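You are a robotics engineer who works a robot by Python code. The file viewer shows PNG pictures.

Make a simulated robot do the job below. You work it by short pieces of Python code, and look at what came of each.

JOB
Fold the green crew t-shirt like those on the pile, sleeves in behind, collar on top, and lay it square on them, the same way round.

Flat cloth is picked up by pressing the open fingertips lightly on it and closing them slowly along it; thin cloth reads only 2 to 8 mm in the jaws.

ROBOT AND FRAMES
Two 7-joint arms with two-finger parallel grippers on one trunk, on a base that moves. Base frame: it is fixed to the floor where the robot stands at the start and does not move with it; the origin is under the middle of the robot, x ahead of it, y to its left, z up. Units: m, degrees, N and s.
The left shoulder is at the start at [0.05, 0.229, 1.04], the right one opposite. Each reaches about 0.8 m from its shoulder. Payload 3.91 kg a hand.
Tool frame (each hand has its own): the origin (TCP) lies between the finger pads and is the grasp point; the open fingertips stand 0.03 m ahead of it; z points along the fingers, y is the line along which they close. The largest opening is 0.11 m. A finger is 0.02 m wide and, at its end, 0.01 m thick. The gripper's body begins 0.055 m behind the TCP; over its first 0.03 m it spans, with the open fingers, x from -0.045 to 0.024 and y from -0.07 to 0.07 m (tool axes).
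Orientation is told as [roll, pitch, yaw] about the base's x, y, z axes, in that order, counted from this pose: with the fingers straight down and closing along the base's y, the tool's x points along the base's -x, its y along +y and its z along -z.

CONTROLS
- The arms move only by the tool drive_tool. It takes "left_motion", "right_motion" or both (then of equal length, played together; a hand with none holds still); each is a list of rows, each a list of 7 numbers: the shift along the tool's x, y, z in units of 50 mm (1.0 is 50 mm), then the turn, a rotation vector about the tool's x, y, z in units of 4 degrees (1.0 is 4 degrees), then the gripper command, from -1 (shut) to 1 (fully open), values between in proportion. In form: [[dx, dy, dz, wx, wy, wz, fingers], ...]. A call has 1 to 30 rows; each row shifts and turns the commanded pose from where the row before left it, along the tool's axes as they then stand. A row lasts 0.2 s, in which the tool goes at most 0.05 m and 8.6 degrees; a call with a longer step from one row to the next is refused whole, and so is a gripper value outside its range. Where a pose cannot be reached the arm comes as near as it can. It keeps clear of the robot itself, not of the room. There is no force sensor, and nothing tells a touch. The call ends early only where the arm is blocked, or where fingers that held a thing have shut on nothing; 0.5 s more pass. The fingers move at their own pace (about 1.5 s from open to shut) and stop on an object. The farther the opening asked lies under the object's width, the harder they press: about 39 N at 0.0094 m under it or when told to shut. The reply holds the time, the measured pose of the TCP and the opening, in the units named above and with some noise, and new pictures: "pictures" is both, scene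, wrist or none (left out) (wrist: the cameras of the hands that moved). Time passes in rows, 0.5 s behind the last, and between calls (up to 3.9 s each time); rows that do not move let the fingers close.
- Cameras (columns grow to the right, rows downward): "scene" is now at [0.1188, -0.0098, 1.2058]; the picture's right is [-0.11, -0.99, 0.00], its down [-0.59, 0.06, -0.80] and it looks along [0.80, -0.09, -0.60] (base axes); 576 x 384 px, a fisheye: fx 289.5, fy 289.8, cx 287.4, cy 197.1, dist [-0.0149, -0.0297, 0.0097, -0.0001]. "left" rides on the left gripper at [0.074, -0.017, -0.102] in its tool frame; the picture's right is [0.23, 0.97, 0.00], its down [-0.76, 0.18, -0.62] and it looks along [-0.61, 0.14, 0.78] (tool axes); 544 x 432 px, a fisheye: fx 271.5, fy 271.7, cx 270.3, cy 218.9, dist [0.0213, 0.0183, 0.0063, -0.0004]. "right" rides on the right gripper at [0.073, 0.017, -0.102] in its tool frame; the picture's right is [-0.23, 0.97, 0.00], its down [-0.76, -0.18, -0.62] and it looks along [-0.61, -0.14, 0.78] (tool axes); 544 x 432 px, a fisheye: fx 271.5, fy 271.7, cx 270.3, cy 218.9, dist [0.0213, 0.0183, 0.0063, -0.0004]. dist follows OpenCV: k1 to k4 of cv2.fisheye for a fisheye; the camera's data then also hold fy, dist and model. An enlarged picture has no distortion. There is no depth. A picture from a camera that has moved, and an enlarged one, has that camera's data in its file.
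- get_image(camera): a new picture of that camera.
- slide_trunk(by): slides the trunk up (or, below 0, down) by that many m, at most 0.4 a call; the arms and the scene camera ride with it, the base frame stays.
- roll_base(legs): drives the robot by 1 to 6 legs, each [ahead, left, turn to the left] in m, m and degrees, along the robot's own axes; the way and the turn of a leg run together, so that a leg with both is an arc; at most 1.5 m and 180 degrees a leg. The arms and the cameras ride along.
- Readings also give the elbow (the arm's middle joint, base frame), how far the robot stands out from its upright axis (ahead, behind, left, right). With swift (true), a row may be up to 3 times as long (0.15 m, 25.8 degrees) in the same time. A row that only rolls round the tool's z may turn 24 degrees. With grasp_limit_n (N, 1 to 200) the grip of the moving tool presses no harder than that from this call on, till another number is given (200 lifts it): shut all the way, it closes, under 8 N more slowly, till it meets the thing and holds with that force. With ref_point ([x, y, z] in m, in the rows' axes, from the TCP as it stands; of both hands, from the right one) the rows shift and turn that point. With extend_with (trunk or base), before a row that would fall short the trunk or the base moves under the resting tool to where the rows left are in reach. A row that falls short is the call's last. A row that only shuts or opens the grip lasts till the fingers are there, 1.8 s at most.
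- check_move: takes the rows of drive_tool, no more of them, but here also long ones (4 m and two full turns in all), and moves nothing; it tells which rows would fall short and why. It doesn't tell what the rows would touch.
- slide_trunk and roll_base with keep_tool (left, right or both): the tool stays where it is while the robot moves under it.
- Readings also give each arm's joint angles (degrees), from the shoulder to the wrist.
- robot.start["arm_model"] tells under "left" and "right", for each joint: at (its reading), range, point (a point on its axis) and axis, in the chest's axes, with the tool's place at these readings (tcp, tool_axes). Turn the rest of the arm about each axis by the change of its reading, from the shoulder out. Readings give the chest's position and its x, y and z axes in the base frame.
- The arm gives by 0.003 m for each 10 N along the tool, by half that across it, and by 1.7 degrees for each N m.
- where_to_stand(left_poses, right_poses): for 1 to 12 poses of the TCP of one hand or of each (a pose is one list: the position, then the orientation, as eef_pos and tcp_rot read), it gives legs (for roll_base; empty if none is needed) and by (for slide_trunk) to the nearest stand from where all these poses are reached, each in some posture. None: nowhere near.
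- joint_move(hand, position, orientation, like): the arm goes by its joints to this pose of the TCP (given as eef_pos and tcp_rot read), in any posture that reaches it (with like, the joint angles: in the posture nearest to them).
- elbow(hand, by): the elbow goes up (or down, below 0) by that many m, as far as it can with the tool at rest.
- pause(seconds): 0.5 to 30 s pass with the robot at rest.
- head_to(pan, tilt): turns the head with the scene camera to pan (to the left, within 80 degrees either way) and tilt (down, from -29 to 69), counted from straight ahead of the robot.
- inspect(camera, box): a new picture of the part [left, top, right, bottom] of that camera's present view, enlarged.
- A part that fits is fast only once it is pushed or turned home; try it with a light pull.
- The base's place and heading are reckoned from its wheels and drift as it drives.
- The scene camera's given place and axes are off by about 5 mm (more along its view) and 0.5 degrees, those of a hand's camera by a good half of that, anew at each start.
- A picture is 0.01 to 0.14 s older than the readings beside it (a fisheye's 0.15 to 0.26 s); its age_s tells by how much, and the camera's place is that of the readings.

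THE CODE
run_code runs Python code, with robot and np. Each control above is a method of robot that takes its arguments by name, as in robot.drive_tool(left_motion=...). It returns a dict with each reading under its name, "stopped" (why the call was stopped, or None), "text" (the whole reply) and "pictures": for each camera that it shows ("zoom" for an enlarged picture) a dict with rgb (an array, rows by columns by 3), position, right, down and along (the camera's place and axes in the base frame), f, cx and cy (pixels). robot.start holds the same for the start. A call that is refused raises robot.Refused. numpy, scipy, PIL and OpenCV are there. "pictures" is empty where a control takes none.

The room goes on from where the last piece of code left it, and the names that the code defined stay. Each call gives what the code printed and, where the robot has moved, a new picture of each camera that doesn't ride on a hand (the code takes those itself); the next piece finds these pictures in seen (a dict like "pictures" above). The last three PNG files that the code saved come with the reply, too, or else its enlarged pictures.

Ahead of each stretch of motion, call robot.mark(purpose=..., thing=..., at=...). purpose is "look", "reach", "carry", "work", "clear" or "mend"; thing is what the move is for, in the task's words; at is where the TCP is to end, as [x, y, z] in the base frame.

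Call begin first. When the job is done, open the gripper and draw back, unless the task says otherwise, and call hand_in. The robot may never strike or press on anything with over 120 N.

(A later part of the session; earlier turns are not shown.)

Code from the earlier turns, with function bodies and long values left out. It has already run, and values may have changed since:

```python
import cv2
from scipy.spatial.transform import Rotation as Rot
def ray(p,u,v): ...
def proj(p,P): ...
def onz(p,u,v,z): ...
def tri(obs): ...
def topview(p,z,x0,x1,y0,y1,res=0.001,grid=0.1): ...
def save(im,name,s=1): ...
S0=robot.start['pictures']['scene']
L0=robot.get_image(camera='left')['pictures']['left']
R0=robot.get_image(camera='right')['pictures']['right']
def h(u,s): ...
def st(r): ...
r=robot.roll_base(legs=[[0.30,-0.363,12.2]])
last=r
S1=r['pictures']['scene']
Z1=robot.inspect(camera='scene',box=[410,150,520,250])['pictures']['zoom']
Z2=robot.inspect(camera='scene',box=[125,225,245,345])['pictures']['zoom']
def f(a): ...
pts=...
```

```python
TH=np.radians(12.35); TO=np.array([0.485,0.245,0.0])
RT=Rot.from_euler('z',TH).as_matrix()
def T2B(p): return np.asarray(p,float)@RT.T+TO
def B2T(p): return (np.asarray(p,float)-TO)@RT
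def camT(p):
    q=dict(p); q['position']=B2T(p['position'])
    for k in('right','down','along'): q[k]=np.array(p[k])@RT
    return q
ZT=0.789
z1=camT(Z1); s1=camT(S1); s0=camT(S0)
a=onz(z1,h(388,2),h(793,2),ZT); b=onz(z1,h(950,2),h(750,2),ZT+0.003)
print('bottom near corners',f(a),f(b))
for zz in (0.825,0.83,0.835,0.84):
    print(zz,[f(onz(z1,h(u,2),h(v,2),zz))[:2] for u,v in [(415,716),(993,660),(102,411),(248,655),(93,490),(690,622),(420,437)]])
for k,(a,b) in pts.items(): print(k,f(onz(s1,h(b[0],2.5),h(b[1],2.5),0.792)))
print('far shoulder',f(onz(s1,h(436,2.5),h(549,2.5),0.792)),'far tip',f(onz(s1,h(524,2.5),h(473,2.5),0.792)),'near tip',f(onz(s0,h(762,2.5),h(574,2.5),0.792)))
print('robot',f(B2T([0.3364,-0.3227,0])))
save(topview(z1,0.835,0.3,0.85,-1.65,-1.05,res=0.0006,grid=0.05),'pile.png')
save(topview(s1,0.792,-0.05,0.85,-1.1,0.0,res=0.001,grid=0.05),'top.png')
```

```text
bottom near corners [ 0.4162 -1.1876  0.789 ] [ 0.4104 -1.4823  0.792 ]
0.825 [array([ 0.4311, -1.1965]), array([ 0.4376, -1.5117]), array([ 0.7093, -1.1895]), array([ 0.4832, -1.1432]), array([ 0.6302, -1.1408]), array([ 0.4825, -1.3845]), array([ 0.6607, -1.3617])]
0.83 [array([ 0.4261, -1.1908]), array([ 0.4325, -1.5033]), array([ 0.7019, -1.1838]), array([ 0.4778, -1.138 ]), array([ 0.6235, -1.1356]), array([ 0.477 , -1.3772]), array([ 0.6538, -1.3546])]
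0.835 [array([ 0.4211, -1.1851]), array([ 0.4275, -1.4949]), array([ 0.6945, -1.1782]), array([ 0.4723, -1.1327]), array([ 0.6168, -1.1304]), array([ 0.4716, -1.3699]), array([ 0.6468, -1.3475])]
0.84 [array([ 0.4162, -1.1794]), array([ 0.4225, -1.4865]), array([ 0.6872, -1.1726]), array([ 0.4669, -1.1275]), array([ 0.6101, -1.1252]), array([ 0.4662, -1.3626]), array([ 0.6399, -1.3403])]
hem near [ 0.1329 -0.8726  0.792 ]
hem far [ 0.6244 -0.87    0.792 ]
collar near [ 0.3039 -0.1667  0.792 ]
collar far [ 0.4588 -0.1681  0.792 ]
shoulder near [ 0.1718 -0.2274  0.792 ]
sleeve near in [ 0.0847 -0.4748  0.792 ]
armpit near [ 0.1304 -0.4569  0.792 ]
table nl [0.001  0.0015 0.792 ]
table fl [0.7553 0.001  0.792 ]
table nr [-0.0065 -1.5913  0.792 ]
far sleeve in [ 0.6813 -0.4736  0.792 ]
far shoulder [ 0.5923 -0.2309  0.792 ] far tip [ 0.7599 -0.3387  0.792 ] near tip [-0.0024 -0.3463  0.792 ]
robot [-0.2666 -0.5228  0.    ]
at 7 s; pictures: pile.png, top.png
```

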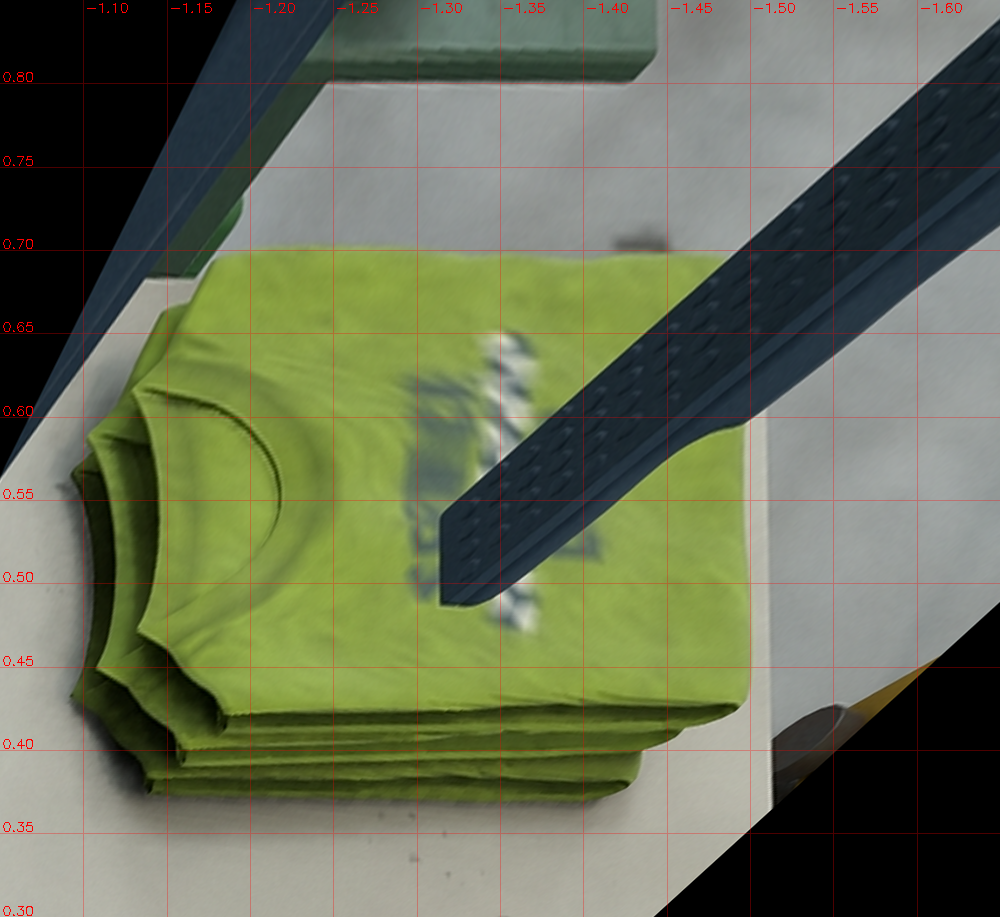

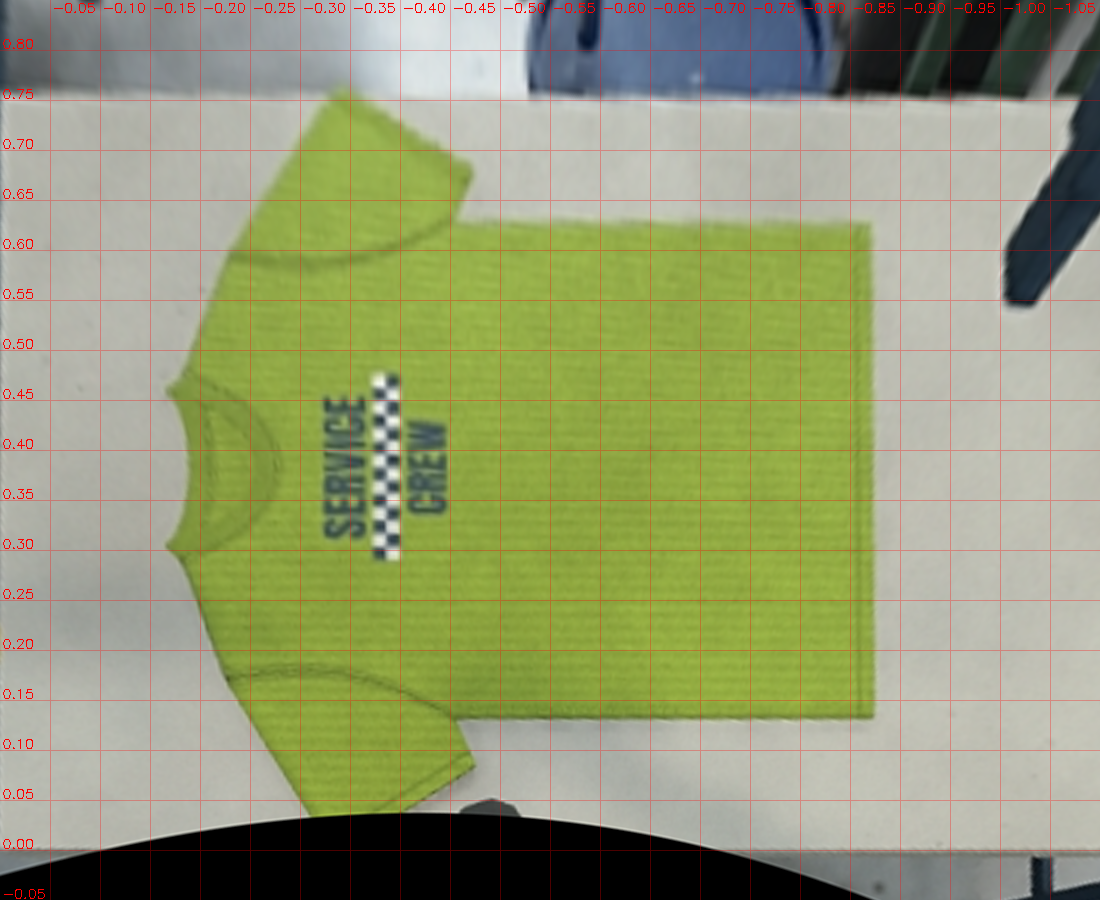

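```python
from scipy.spatial.transform import Slerp
from scipy.interpolate import PchipInterpolator
RD=np.diag([-1.,1,-1])
def R_from(rpy): return Rot.from_euler('xyz',rpy,degrees=True).as_matrix()@RD
def rpy_from(R): return Rot.from_matrix(R@RD).as_euler('xyz',degrees=True)
def RTab(yaw,fwd=0,side=0):
    # orientation in table frame: yaw, then fingers leaning toward +X by fwd, toward +Y by side
    return Rot.from_euler('x',side,degrees=True).as_matrix()@Rot.from_euler('y',-fwd,degrees=True).as_matrix()@Rot.from_euler('z',yaw,degrees=True).as_matrix()@RD
def meas(r,hd): return B2T(r[hd+'_eef_pos']), RT.T@R_from(r[hd+'_tcp_rot'])
def tipof(p,R): return p+0.03*R[:,2]
def tcpof(t,R): return np.asarray(t,float)-0.03*R[:,2]
def g_of(o): return float(np.clip(o/0.11*2-1,-1,1))
CMD={}
def sync(r,hands=('left','right')):
    for hd in hands:
        p,R=meas(r,hd); CMD[hd]=[p,R,CMD[hd][2] if hd in CMD else 1.0]
sync(last)
def path(hd,wps,ease=True,start=None):
    # wps: (n rows, fingertip position, R, grip); smooth curve through them
    p,R,g=start or CMD[hd]
    ts=[0];P=[tipof(p,R)];Rs=[R];G=[g]
    for n,t,Rw,gw in wps:
        ts.append(ts[-1]+n);P.append(np.asarray(t,float) if t is not None else P[-1]);Rs.append(Rw if Rw is not None else Rs[-1]);G.append(gw if gw is not None else G[-1])
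    N=ts[-1]; k=np.arange(1,N+1)
    PP=PchipInterpolator(ts,np.array(P))(k) if (ease and len(ts)>2) else np.stack([np.interp(k,ts,np.array(P)[:,i]) for i in range(3)],1)
    RR=Slerp(ts,Rot.from_matrix(np.array(Rs)))(k).as_matrix(); GG=np.interp(k,ts,G)
    return [[tcpof(PP[i],RR[i]),RR[i],float(GG[i])] for i in range(N)]
def rows_of(hd,poses):
    p,R,g=CMD[hd]; out=[]
    for p2,R2,g2 in poses:
        d=R.T@(p2-p)/0.05; w=Rot.from_matrix(R.T@R2).as_rotvec(degrees=True)/4
        out.append([float(x) for x in (*d,*w,g2)]); p,R=p2,R2
    return out
def check(L=None,Rr=None):
    kw={}
    if L: kw['left_motion']=rows_of('left',L)
    if Rr: kw['right_motion']=rows_of('right',Rr)
    for k,v in kw.items():
        a=np.array(v); print(k,len(v),'max step',round(np.linalg.norm(a[:,:3],axis=1).max()*0.05,3),'max turn',round(np.linalg.norm(a[:,3:6],axis=1).max()*4,1))
    print(robot.check_move(**kw)['text'])
def report(r):
    print('t',r['time'],'stopped',r['stopped'])
    for hd in('left','right'):
        p,R=meas(r,hd); c=CMD[hd]
        print(hd,'tip',f(tipof(p,R)),'err',f(p-c[0]),'rot err',np.round(Rot.from_matrix(R@c[1].T).as_rotvec(degrees=True),1),'open',r[hd+'_opening'],'j',r[hd+'_joint angles'],'elb',np.round(B2T(r[hd+'_elbow']),2))
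    print('chest',f(B2T(r['chest position'])),'heading',r['robot x, y, heading'][2]-12.35)
def go(L=None,Rr=None,**kw):
    global last
    if L: kw['left_motion']=rows_of('left',L)
    if Rr: kw['right_motion']=rows_of('right',Rr)
    r=robot.drive_tool(**kw)
    if L: CMD['left']=list(L[-1])
    if Rr: CMD['right']=list(Rr[-1])
    last=r; report(r)
    if r['stopped']: print(r['text'])
    return r
def pic(c): return camT(robot.get_image(camera=c)['pictures'][c])
def zoom(c,box): return camT(robot.inspect(camera=c,box=[int(b) for b in box])['pictures']['zoom'])
def mark(purpose,thing,at): robot.mark(purpose=purpose,thing=thing,at=[float(x) for x in T2B(at)])
XF=0.243; YS=-0.232; YH=-0.850
Rg=RTab(-90)
Lp=path('left',[(15,[XF,YS,ZT+0.06],Rg,g_of(0.07))])
Rp=path('right',[(15,[XF,YH,ZT+0.06],Rg,g_of(0.07))])
check(Lp,Rp)
# whole first fold, coarse
def coarse(hd,Y):
    return [[tcpof([x,Y,ZT+z],RTab(-90,fw)),RTab(-90,fw),1.0] for x,z,fw in [(XF,0.06,0),(XF,0,0),(XF,0.15,0),(0.15,0.35,10),(0.08,0.52,20),(0.2,0.4,10),(0.34,0.26,10),(0.2,0.13,25),(0.08,0.01,35)]]
check(coarse('left',YS),coarse('right',YH))
```

```text
left_motion 15 max step 0.033 max turn 6.0
right_motion 15 max step 0.027 max turn 6.0
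every row is in reach
left_motion 9 max step 0.5 max turn 90.2
right_motion 9 max step 0.411 max turn 90.1
right hand would fall short: row 9 (row 9: joint 5 at its end (1 is at the shoulder); short by 0.052 m and 2.0 degrees; another posture of the arm reaches the last pose; with extend_with the robot looks for a place from which the rows are in reach)
at 7 s; pictures: scene
```

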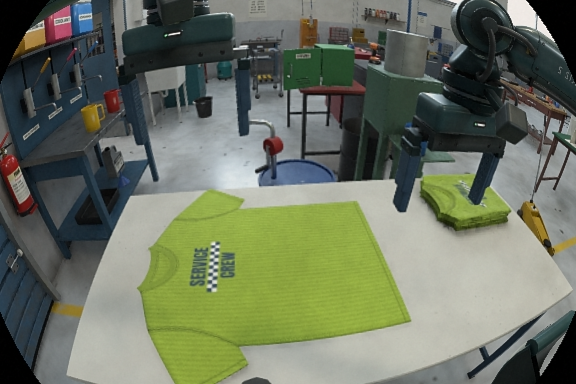

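```python
def coarse(hd,Y,way):
    return [[tcpof([x,Y,ZT+z],RTab(-90,fw)),RTab(-90,fw),1.0] for x,z,fw in way]
for xe,fe in [(0.12,35),(0.15,35),(0.12,25),(0.15,30),(0.18,35)]:
    way=[(XF,0.06,0),(XF,0,0),(XF,0.15,0),(0.18,0.35,10),(xe,0.52,20),(xe+0.13,0.4,10),(xe+0.26,0.26,15),(xe+0.13,0.13,25),(xe,0.01,fe),(xe-0.03,0.01,fe)]
    print(xe,fe); check(coarse('left',YS,way),coarse('right',YH,way))
```

```text
0.12 35
left_motion 10 max step 0.5 max turn 90.2
right_motion 10 max step 0.411 max turn 90.1
right hand would fall short: row 9 (row 9: joint 5 at its end (1 is at the shoulder); short by 0.03 m and 2.0 degrees; another posture of the arm reaches the last pose; with extend_with the robot looks for a place from which the rows are in reach)
0.15 35
left_motion 10 max step 0.5 max turn 90.2
right_motion 10 max step 0.411 max turn 90.1
every row is in reach
0.12 25
left_motion 10 max step 0.5 max turn 90.2
right_motion 10 max step 0.411 max turn 90.1
every row is in reach
0.15 30
left_motion 10 max step 0.5 max turn 90.2
right_motion 10 max step 0.411 max turn 90.1
every row is in reach
0.18 35
left_motion 10 max step 0.5 max turn 90.2
right_motion 10 max step 0.411 max turn 90.1
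every row is in reach
at 7 s; pictures: scene
```

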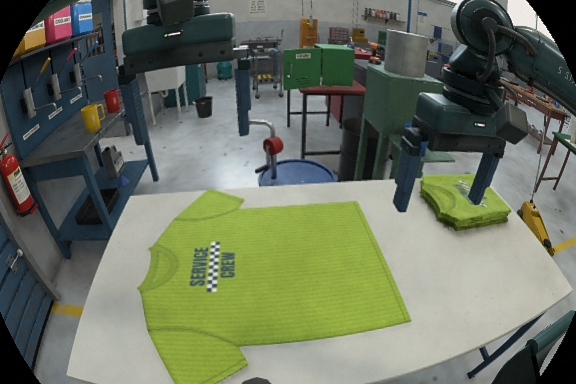

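```python
mark("reach","green crew t-shirt",[XF,YH,ZT+0.03])
r=robot.head_to(pan=0,tilt=48)
Lp=path('left',[(14,[XF,YS,ZT+0.05],Rg,g_of(0.07))])
Rp=path('right',[(14,[XF,YH,ZT+0.05],Rg,g_of(0.07))])
r=go(Lp,Rp)
l1=pic('left'); r1=pic('right'); s2=pic('scene')
save(l1['rgb'],'l.png',2); save(r1['rgb'],'r.png',2); save(s2['rgb'],'s.png',2.5)
```

```text
t 11.6 stopped None
left tip [ 0.2426 -0.2311  0.8391] err [-0.0003  0.0009  0.0001] rot err [-0.1  0.1 -0.2] open 0.0699 j [86.2, 43.3, -118.6, 79.0, 93.6, -58.8, -54.6] elb [ 0.02 -0.1   1.21]
right tip [ 0.2432 -0.8496  0.839 ] err [ 0.0002  0.0004 -0.    ] rot err [0. 0. 0.] open 0.0699 j [88.3, 44.4, -122.8, 76.7, -82.5, 56.8, -59.8] elb [ 0.02 -0.96  1.22]
chest [-0.2661 -0.5246  1.2388] heading 0.05000000000000071
at 12 s; pictures: scene, l.png, r.png, s.png
```

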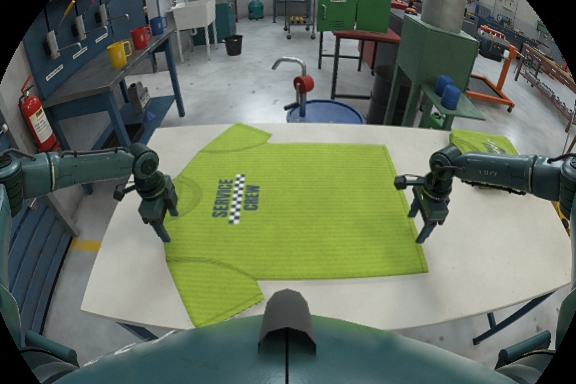

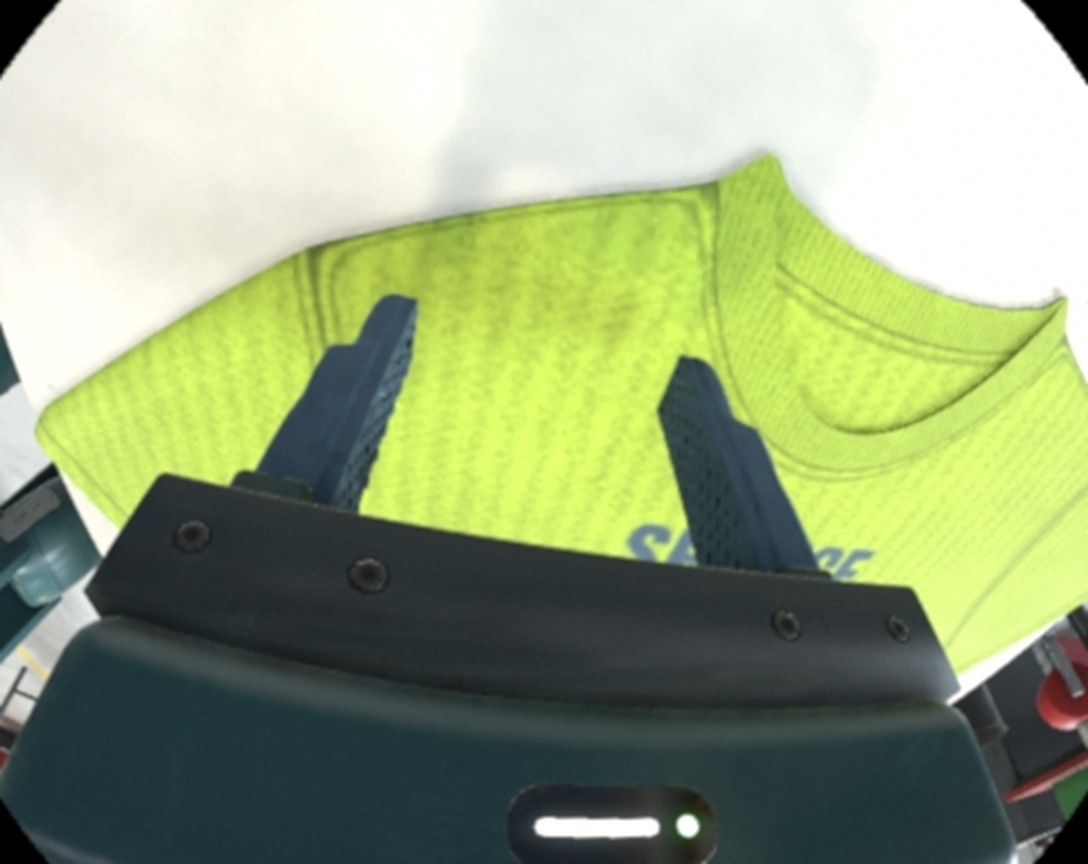

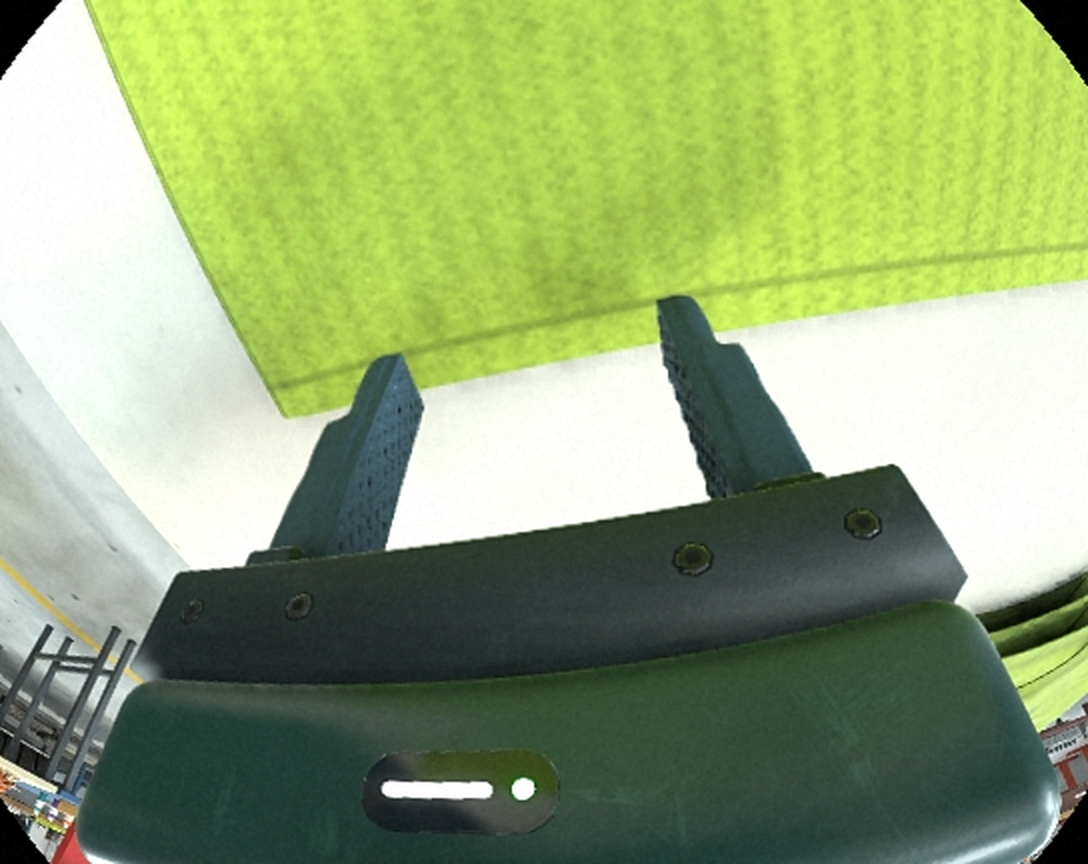

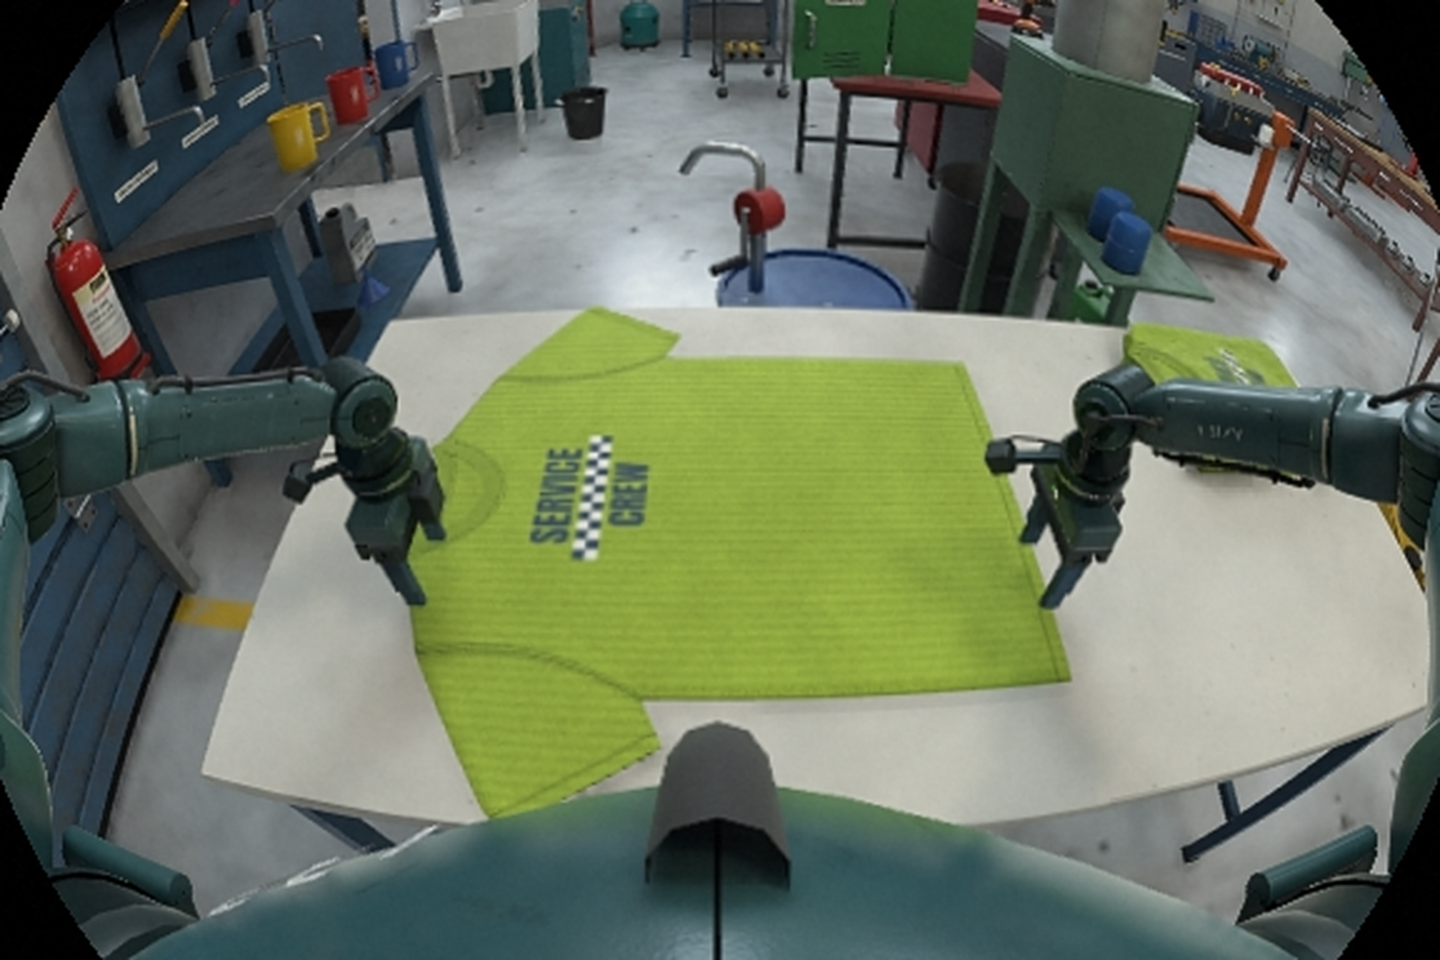

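```python
def H2(u,v): return h(u,2),h(v,2)
def H25(u,v): return h(u,2.5),h(v,2.5)
for name,a,b in [('collar near',(774,153),(343,720)),('collar far',(1065,296),(372,621)),('shoulder',(308,248),(371,825))]:
    print(name,tri([(l1,*H2(*a)),(s1,*H25(*b))]))
print('hem',tri([(r1,*H2(287,417)),(s1,*H25(1027,802))]),tri([(r1,*H2(287,417)),(s2,*H25(1070,682))]))
for zz in (0.785,0.79,0.795,0.80):
    A=[onz(l1,*H2(*a),zz) for a in [(774,153),(1065,296),(308,248),(36,430)]]
    print(zz,[f(a[:2]) for a in A],np.linalg.norm(A[0]-A[1]).round(4),np.linalg.norm(A[1]-A[2]).round(4),np.linalg.norm(A[1]-A[3]).round(4),f(onz(r1,*H2(287,417),zz)),f(onz(r1,*H2(1087,280),zz)))
print('ref',np.hypot(.4588-.3039,.001),np.hypot(.4588-.1718,.059),np.hypot(.4588+.002,.178))
a=topview(l1,0.792,0.0,0.5,-0.45,-0.05,res=0.0007,grid=0.05); b=topview(r1,0.792,0.0,0.5,-1.05,-0.65,res=0.0007,grid=0.05)
save(np.hstack([a,b]),'t.png')
save(topview(s2,0.792,-0.05,0.85,-1.1,0.0,res=0.001,grid=0.05),'top.png')
```

```text
collar near (array([ 0.30790897, -0.16312819,  0.78619471]), [array([0.2, 0.2]), array([-0. ,  0.1])])
collar far (array([ 0.46714635, -0.16280509,  0.79151822]), [array([-6.3, -1.3]), array([-0.9, -1.7])])
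shoulder (array([ 0.16312123, -0.23022253,  0.80322215]), [array([3.7, 4.4]), array([-1.2,  0.9])])
hem (array([ 0.12962901, -0.87042256,  0.8002834 ]), [array([-0.7, -2.4]), array([ 0.7, -0.4])]) (array([ 0.12688708, -0.87211843,  0.79638599]), [array([-0.7, -2.9]), array([ 1. , -0.3])])
0.785 [array([ 0.3082, -0.1631]), array([ 0.486 , -0.1607]), array([ 0.1533, -0.2349]), array([-0.0334, -0.3644])] 0.1778 0.3409 0.5579 [ 0.1172 -0.8815  0.785 ] [ 0.5055 -0.8846  0.785 ]
0.79 [array([ 0.306, -0.163]), array([ 0.479 , -0.1607]), array([ 0.1552, -0.2328]), array([-0.0265, -0.3588])] 0.173 0.3318 0.543 [ 0.121  -0.8787  0.79  ] [ 0.4989 -0.8817  0.79  ]
0.795 [array([ 0.3038, -0.1628]), array([ 0.472 , -0.1606]), array([ 0.1571, -0.2308]), array([-0.0196, -0.3533])] 0.1683 0.3226 0.5281 [ 0.1249 -0.8758  0.795 ] [ 0.4922 -0.8788  0.795 ]
0.8 [array([ 0.3016, -0.1627]), array([ 0.4651, -0.1605]), array([ 0.1591, -0.2287]), array([-0.0127, -0.3478])] 0.1635 0.3135 0.5131 [ 0.1287 -0.873   0.8   ] [ 0.4856 -0.8758  0.8   ]
ref 0.15490322785532906 0.2930017064796722 0.4939844531966568
at 12 s; pictures: t.png, top.png
```

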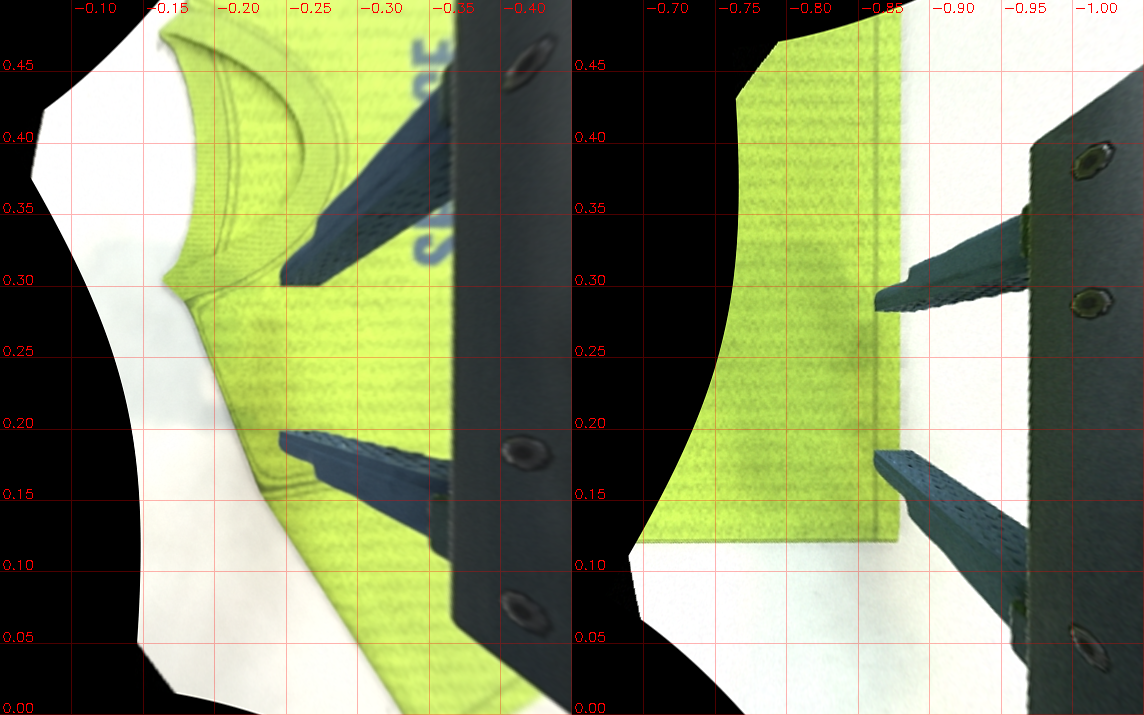

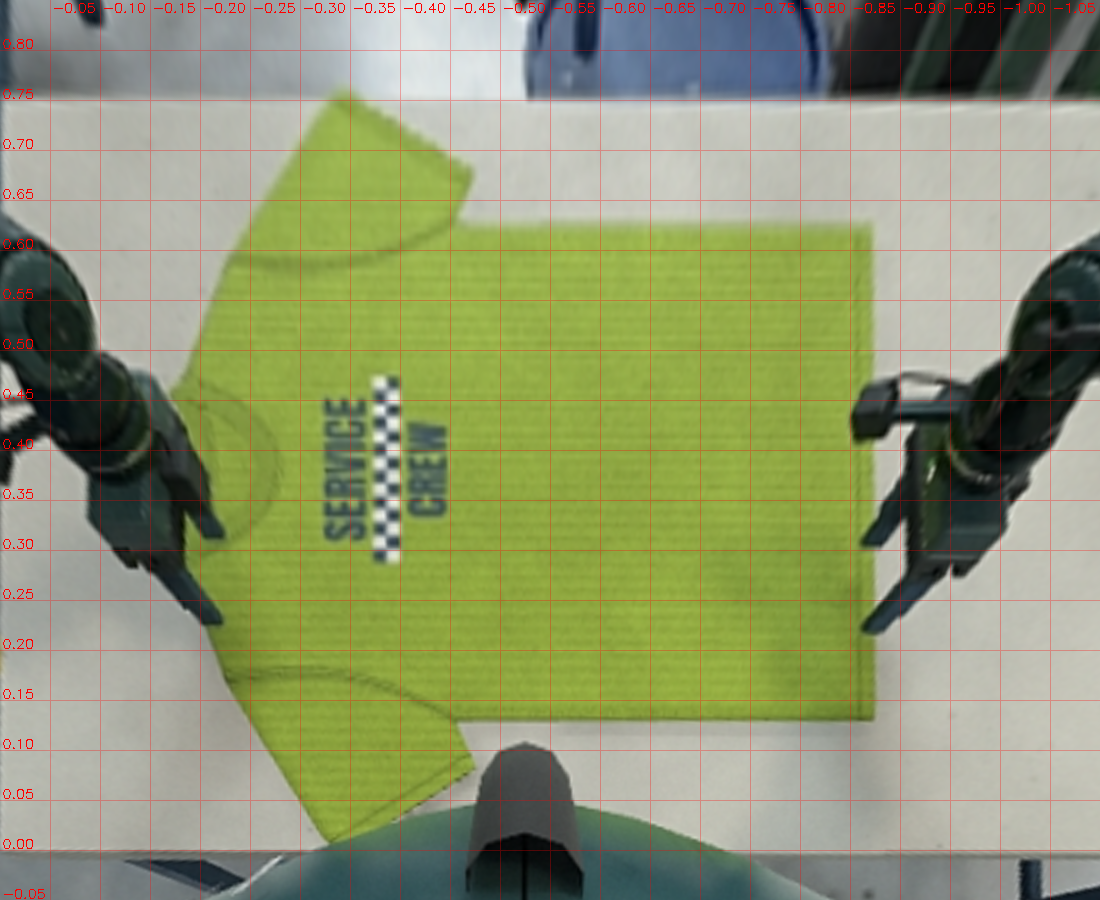

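```python
Lp=path('left',[(3,[XF,YS,0.814],Rg,None)])
Rp=path('right',[(3,[XF,YH,0.814],Rg,None)])
r=go(Lp,Rp)
l2=pic('left'); r2=pic('right')
def zfit(pa,pb,x0,x1,y0,y1,zs):
    out=[]
    for z in zs:
        A=topview(pa,z,x0,x1,y0,y1,res=0.0007,grid=0).astype(np.float32)[...,2]; B=topview(pb,z,x0,x1,y0,y1,res=0.0007,grid=0).astype(np.float32)[...,2]
        A=cv2.GaussianBlur(A,(0,0),1)-cv2.GaussianBlur(A,(0,0),6); B=cv2.GaussianBlur(B,(0,0),1)-cv2.GaussianBlur(B,(0,0),6)
        out.append(np.corrcoef(A.ravel(),B.ravel())[0,1])
    return out
def match(pa,pb,pts,w=14):
    ga=cv2.cvtColor(pa['rgb'],cv2.COLOR_RGB2GRAY); gb=cv2.cvtColor(pb['rgb'],cv2.COLOR_RGB2GRAY)
zs=np.arange(0.78,0.822,0.002)
for nm,pa,pb,box in [('L collar',l1,l2,(0.33,0.45,-0.23,-0.15)),('L sleeve',l1,l2,(0.07,0.17,-0.28,-0.2)),('R corner',r1,r2,(0.11,0.16,-0.89,-0.8)),('R far',r1,r2,(0.33,0.42,-0.89,-0.8))]:
    c=zfit(pa,pb,*box,zs); print(nm,zs[int(np.argmax(c))].round(3),np.round(c,2))
save(l2['rgb'],'l.png',2); save(r2['rgb'],'r.png',2)
```

```text
t 12.7 stopped None
left tip [ 0.2425 -0.2316  0.8143] err [-0.0004  0.0004  0.0003] rot err [ 0.   0.1 -0. ] open 0.0699 j [82.7, 41.5, -118.5, 75.7, 93.1, -56.4, -55.2] elb [ 0.03 -0.11  1.2 ]
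right tip [ 0.2438 -0.8498  0.8143] err [0.0009 0.0002 0.0003] rot err [-0.   0.1  0. ] open 0.0699 j [85.5, 42.3, -124.0, 73.3, -81.6, 53.7, -61.0] elb [ 0.02 -0.95  1.21]
chest [-0.2655 -0.5248  1.24  ] heading 0.05000000000000071
L collar 0.792 [0.85 0.86 0.87 0.88 0.89 0.9  0.91 0.81 0.77 0.75 0.73 0.72 0.7  0.69
 0.66 0.61 0.56 0.51 0.47 0.42 0.35]
L sleeve 0.82 [0.82 0.83 0.85 0.86 0.87 0.88 0.89 0.9  0.91 0.92 0.93 0.93 0.94 0.94
 0.94 0.95 0.95 0.95 0.96 0.96 0.97]
R corner 0.782 [0.77 0.87 0.85 0.81 0.77 0.73 0.7  0.65 0.6  0.56 0.52 0.49 0.46 0.44
 0.42 0.41 0.41 0.41 0.42 0.42 0.42]
R far 0.806 [0.68 0.67 0.64 0.65 0.68 0.72 0.77 0.82 0.86 0.9  0.93 0.95 0.97 0.97
 0.95 0.93 0.89 0.83 0.74 0.65 0.57]
at 13 s; pictures: scene, l.png, r.png
```

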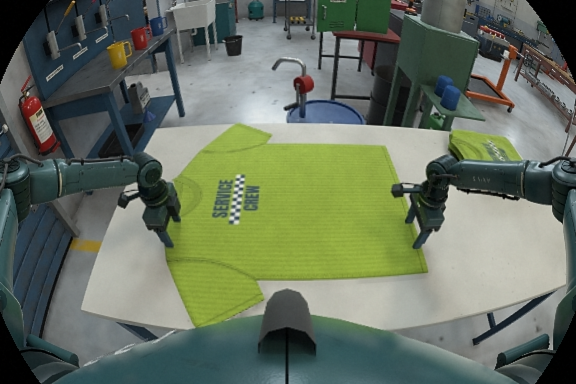

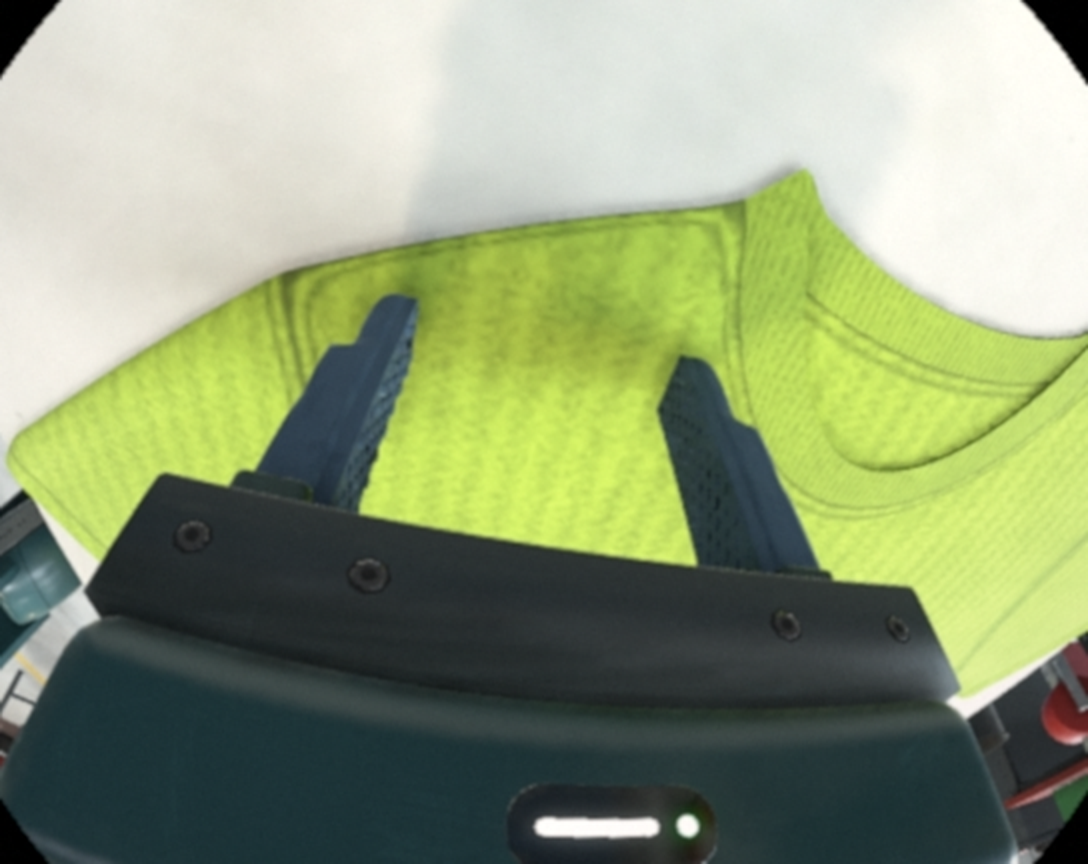

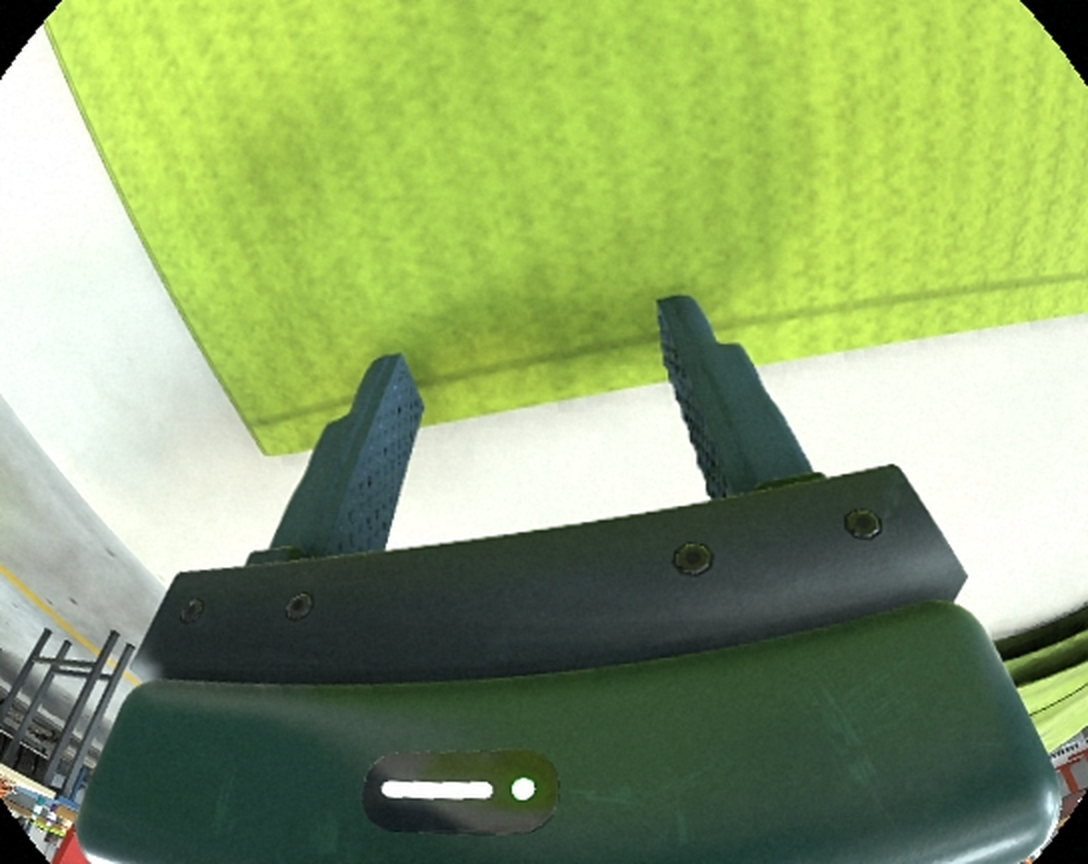

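```python
Lp=path('left',[(3,[XF,YS,0.797],Rg,None)])
Rp=path('right',[(3,[XF,YH,0.797],Rg,None)])
r=go(Lp,Rp)
def zz2(name='z.png',box=(150,100,400,300)):
    a=zoom('left',box); b=zoom('right',box)
    save(np.hstack([a['rgb'],b['rgb']]),name,1.3); return a,b
_=zz2()
```

```text
t 13.6 stopped None
left tip [ 0.243  -0.2313  0.8039] err [-0.      0.0008  0.0069] rot err [-0.1 -0.1 -0. ] open 0.0699 j [80.8, 40.5, -118.0, 73.5, 93.0, -55.4, -56.0] elb [ 0.03 -0.11  1.19]
right tip [ 0.2441 -0.85    0.8051] err [ 0.0009 -0.      0.0081] rot err [ 0.1 -0.4  0. ] open 0.0699 j [83.8, 41.5, -123.7, 71.6, -81.7, 52.5, -61.5] elb [ 0.02 -0.95  1.2 ]
chest [-0.2681 -0.5249  1.2405] heading 0.05000000000000071
at 14 s; pictures: scene, z.png
```

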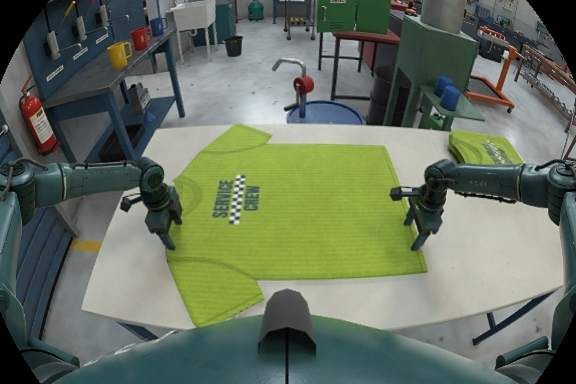

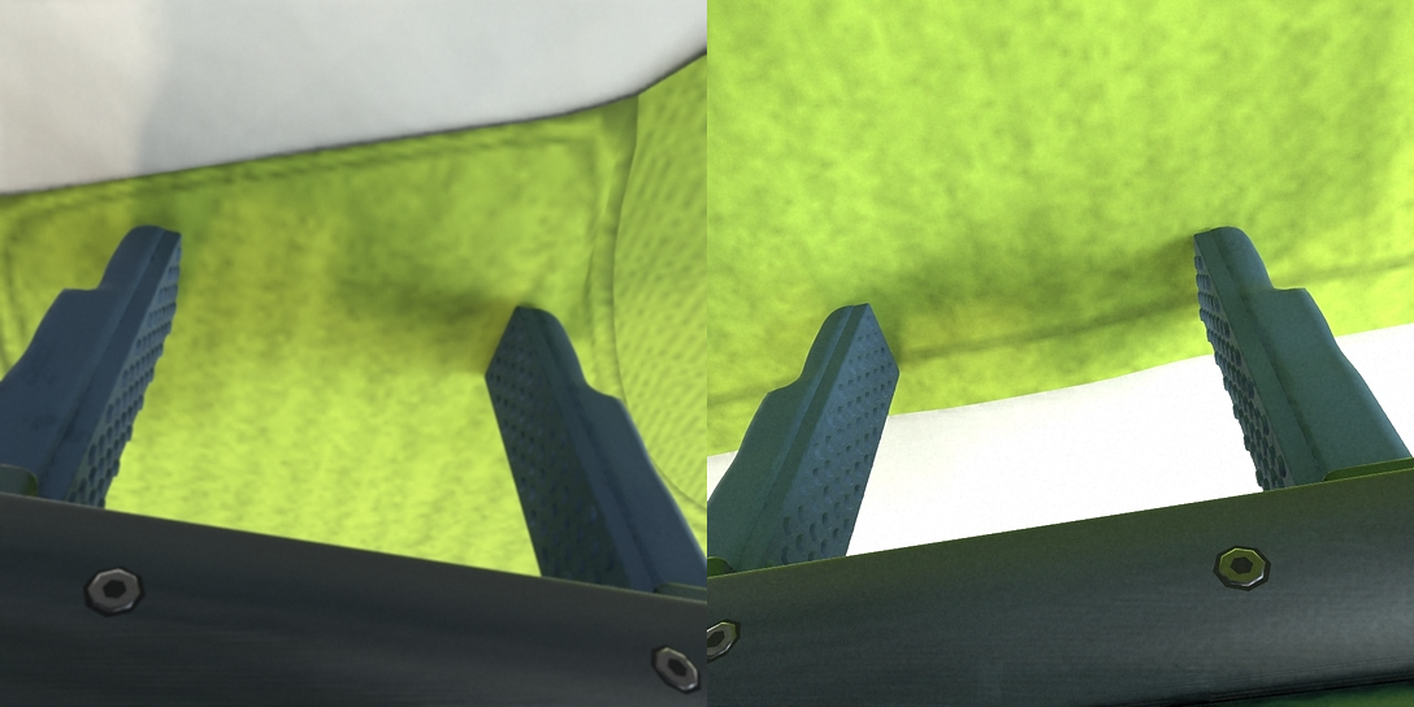

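```python
ZC=0.804
Lp=path('left',[(1,[XF,YS,0.8020],Rg,None),(10,None,None,-1),(2,None,None,-1)],ease=False)
Rp=path('right',[(1,[XF,YH,0.8030],Rg,None),(10,None,None,-1),(2,None,None,-1)],ease=False)
r=go(Lp,Rp)
_=zz2()
s=zoom('scene',(130,130,450,340)); save(s['rgb'],'s.png',2)
```

```text
t 37.6 stopped None
left tip [ 0.2436 -0.232   0.8043] err [0.0006 0.0001 0.0023] rot err [-0.2 -0.   0. ] open 0.0049 j [81.5, 40.4, -118.9, 73.9, 93.6, -55.1, -55.9] elb [ 0.03 -0.11  1.19]
right tip [ 0.2444 -0.8494  0.8056] err [0.0012 0.0004 0.0026] rot err [ 0.3 -0.3 -0.3] open 0.0084 j [83.9, 41.9, -123.5, 72.1, -81.7, 52.6, -61.2] elb [ 0.02 -0.95  1.2 ]
chest [-0.2662 -0.5247  1.2405] heading 0.05000000000000071
at 38 s; pictures: scene, z.png, s.png
```

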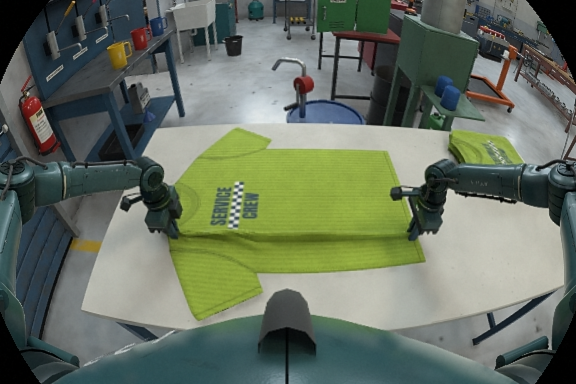

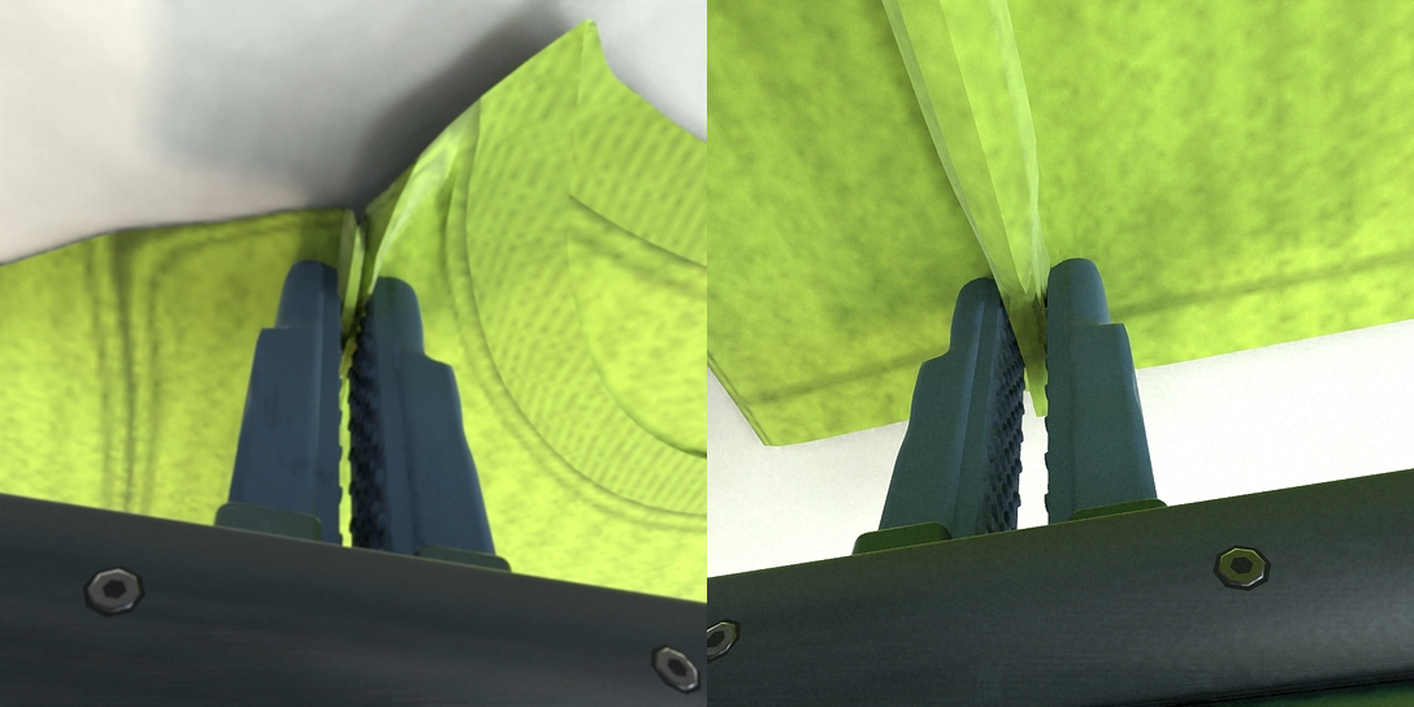

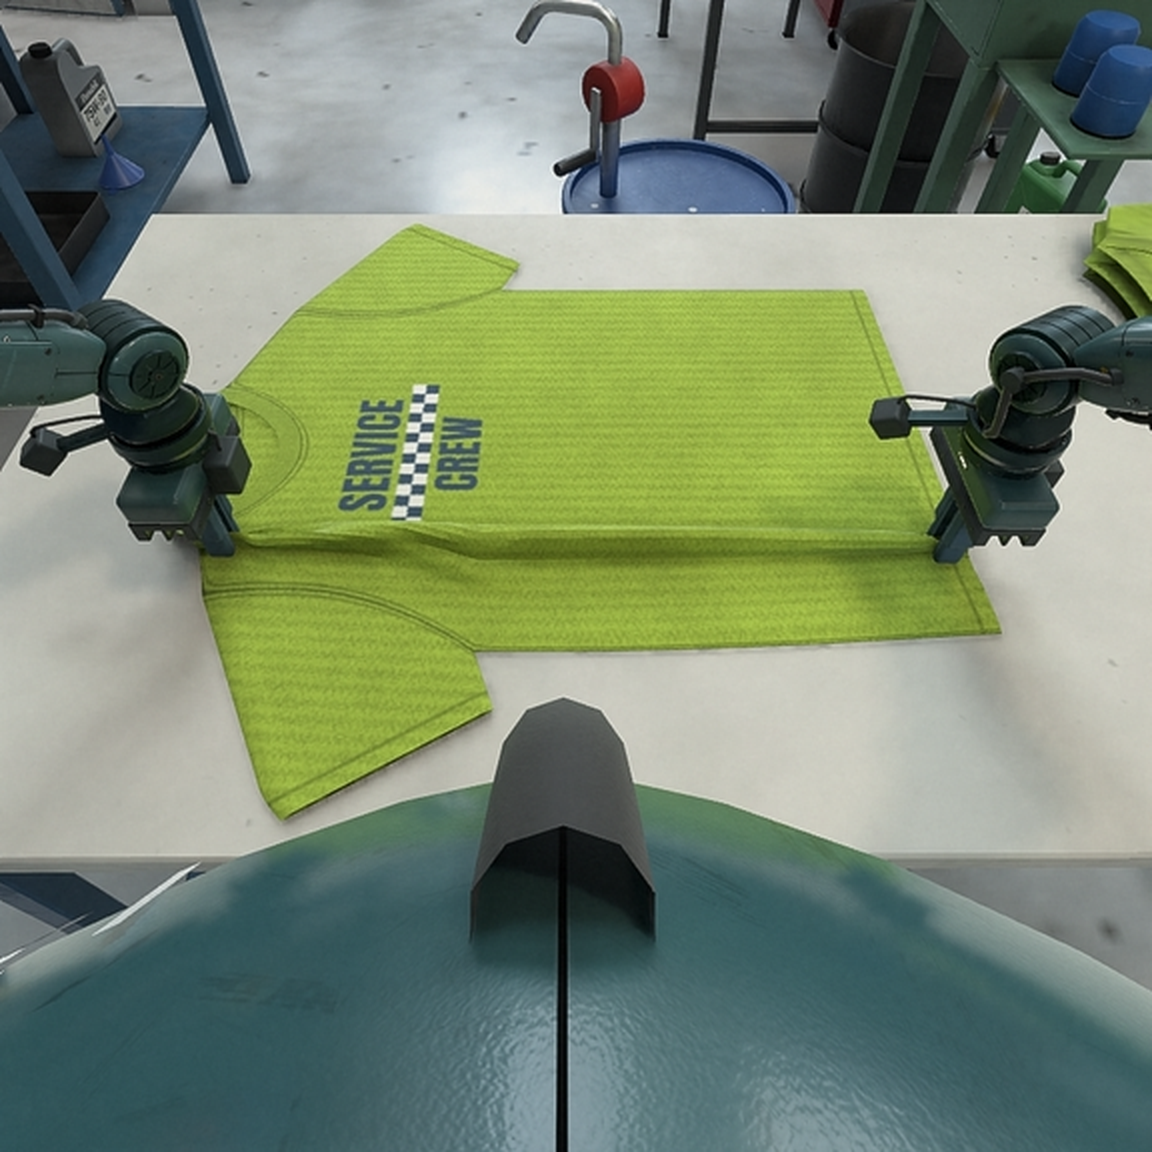

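```python
mark("work","green crew t-shirt",[0.15,YH,ZC+0.55])
Lp=path('left',[(2,[XF,YS,ZC+0.03],Rg,None),(7,[XF-0.01,YS+0.003,ZC+0.25],RTab(-90,5),None)])
Rp=path('right',[(2,[XF,YH,ZC+0.03],Rg,None),(7,[XF-0.01,YH-0.003,ZC+0.25],RTab(-90,5),None)])
r=go(Lp,Rp)
l=pic('left'); rr=pic('right'); save(np.hstack([l['rgb'],rr['rgb']]),'w.png',1.5)
s=zoom('scene',(110,60,470,340)); save(s['rgb'],'s.png',2)
```

```text
t 39.9 stopped None
left tip [ 0.2323 -0.2287  1.0542] err [-0.0005  0.0005  0.0002] rot err [-0.2  0.3 -0.2] open 0.0049 j [111.1, 54.6, -112.5, 96.7, 98.6, -79.9, -50.5] elb [-0.03 -0.05  1.3 ]
right tip [ 0.2331 -0.8533  1.0544] err [ 0.0002 -0.0004  0.0004] rot err [0.1 0.2 0.1] open 0.0049 j [115.2, 56.3, -118.5, 94.5, -79.4, 78.0, -56.0] elb [-0.04 -1.    1.31]
chest [-0.2652 -0.5247  1.2398] heading 0.05000000000000071
at 42 s; pictures: scene, w.png, s.png
```

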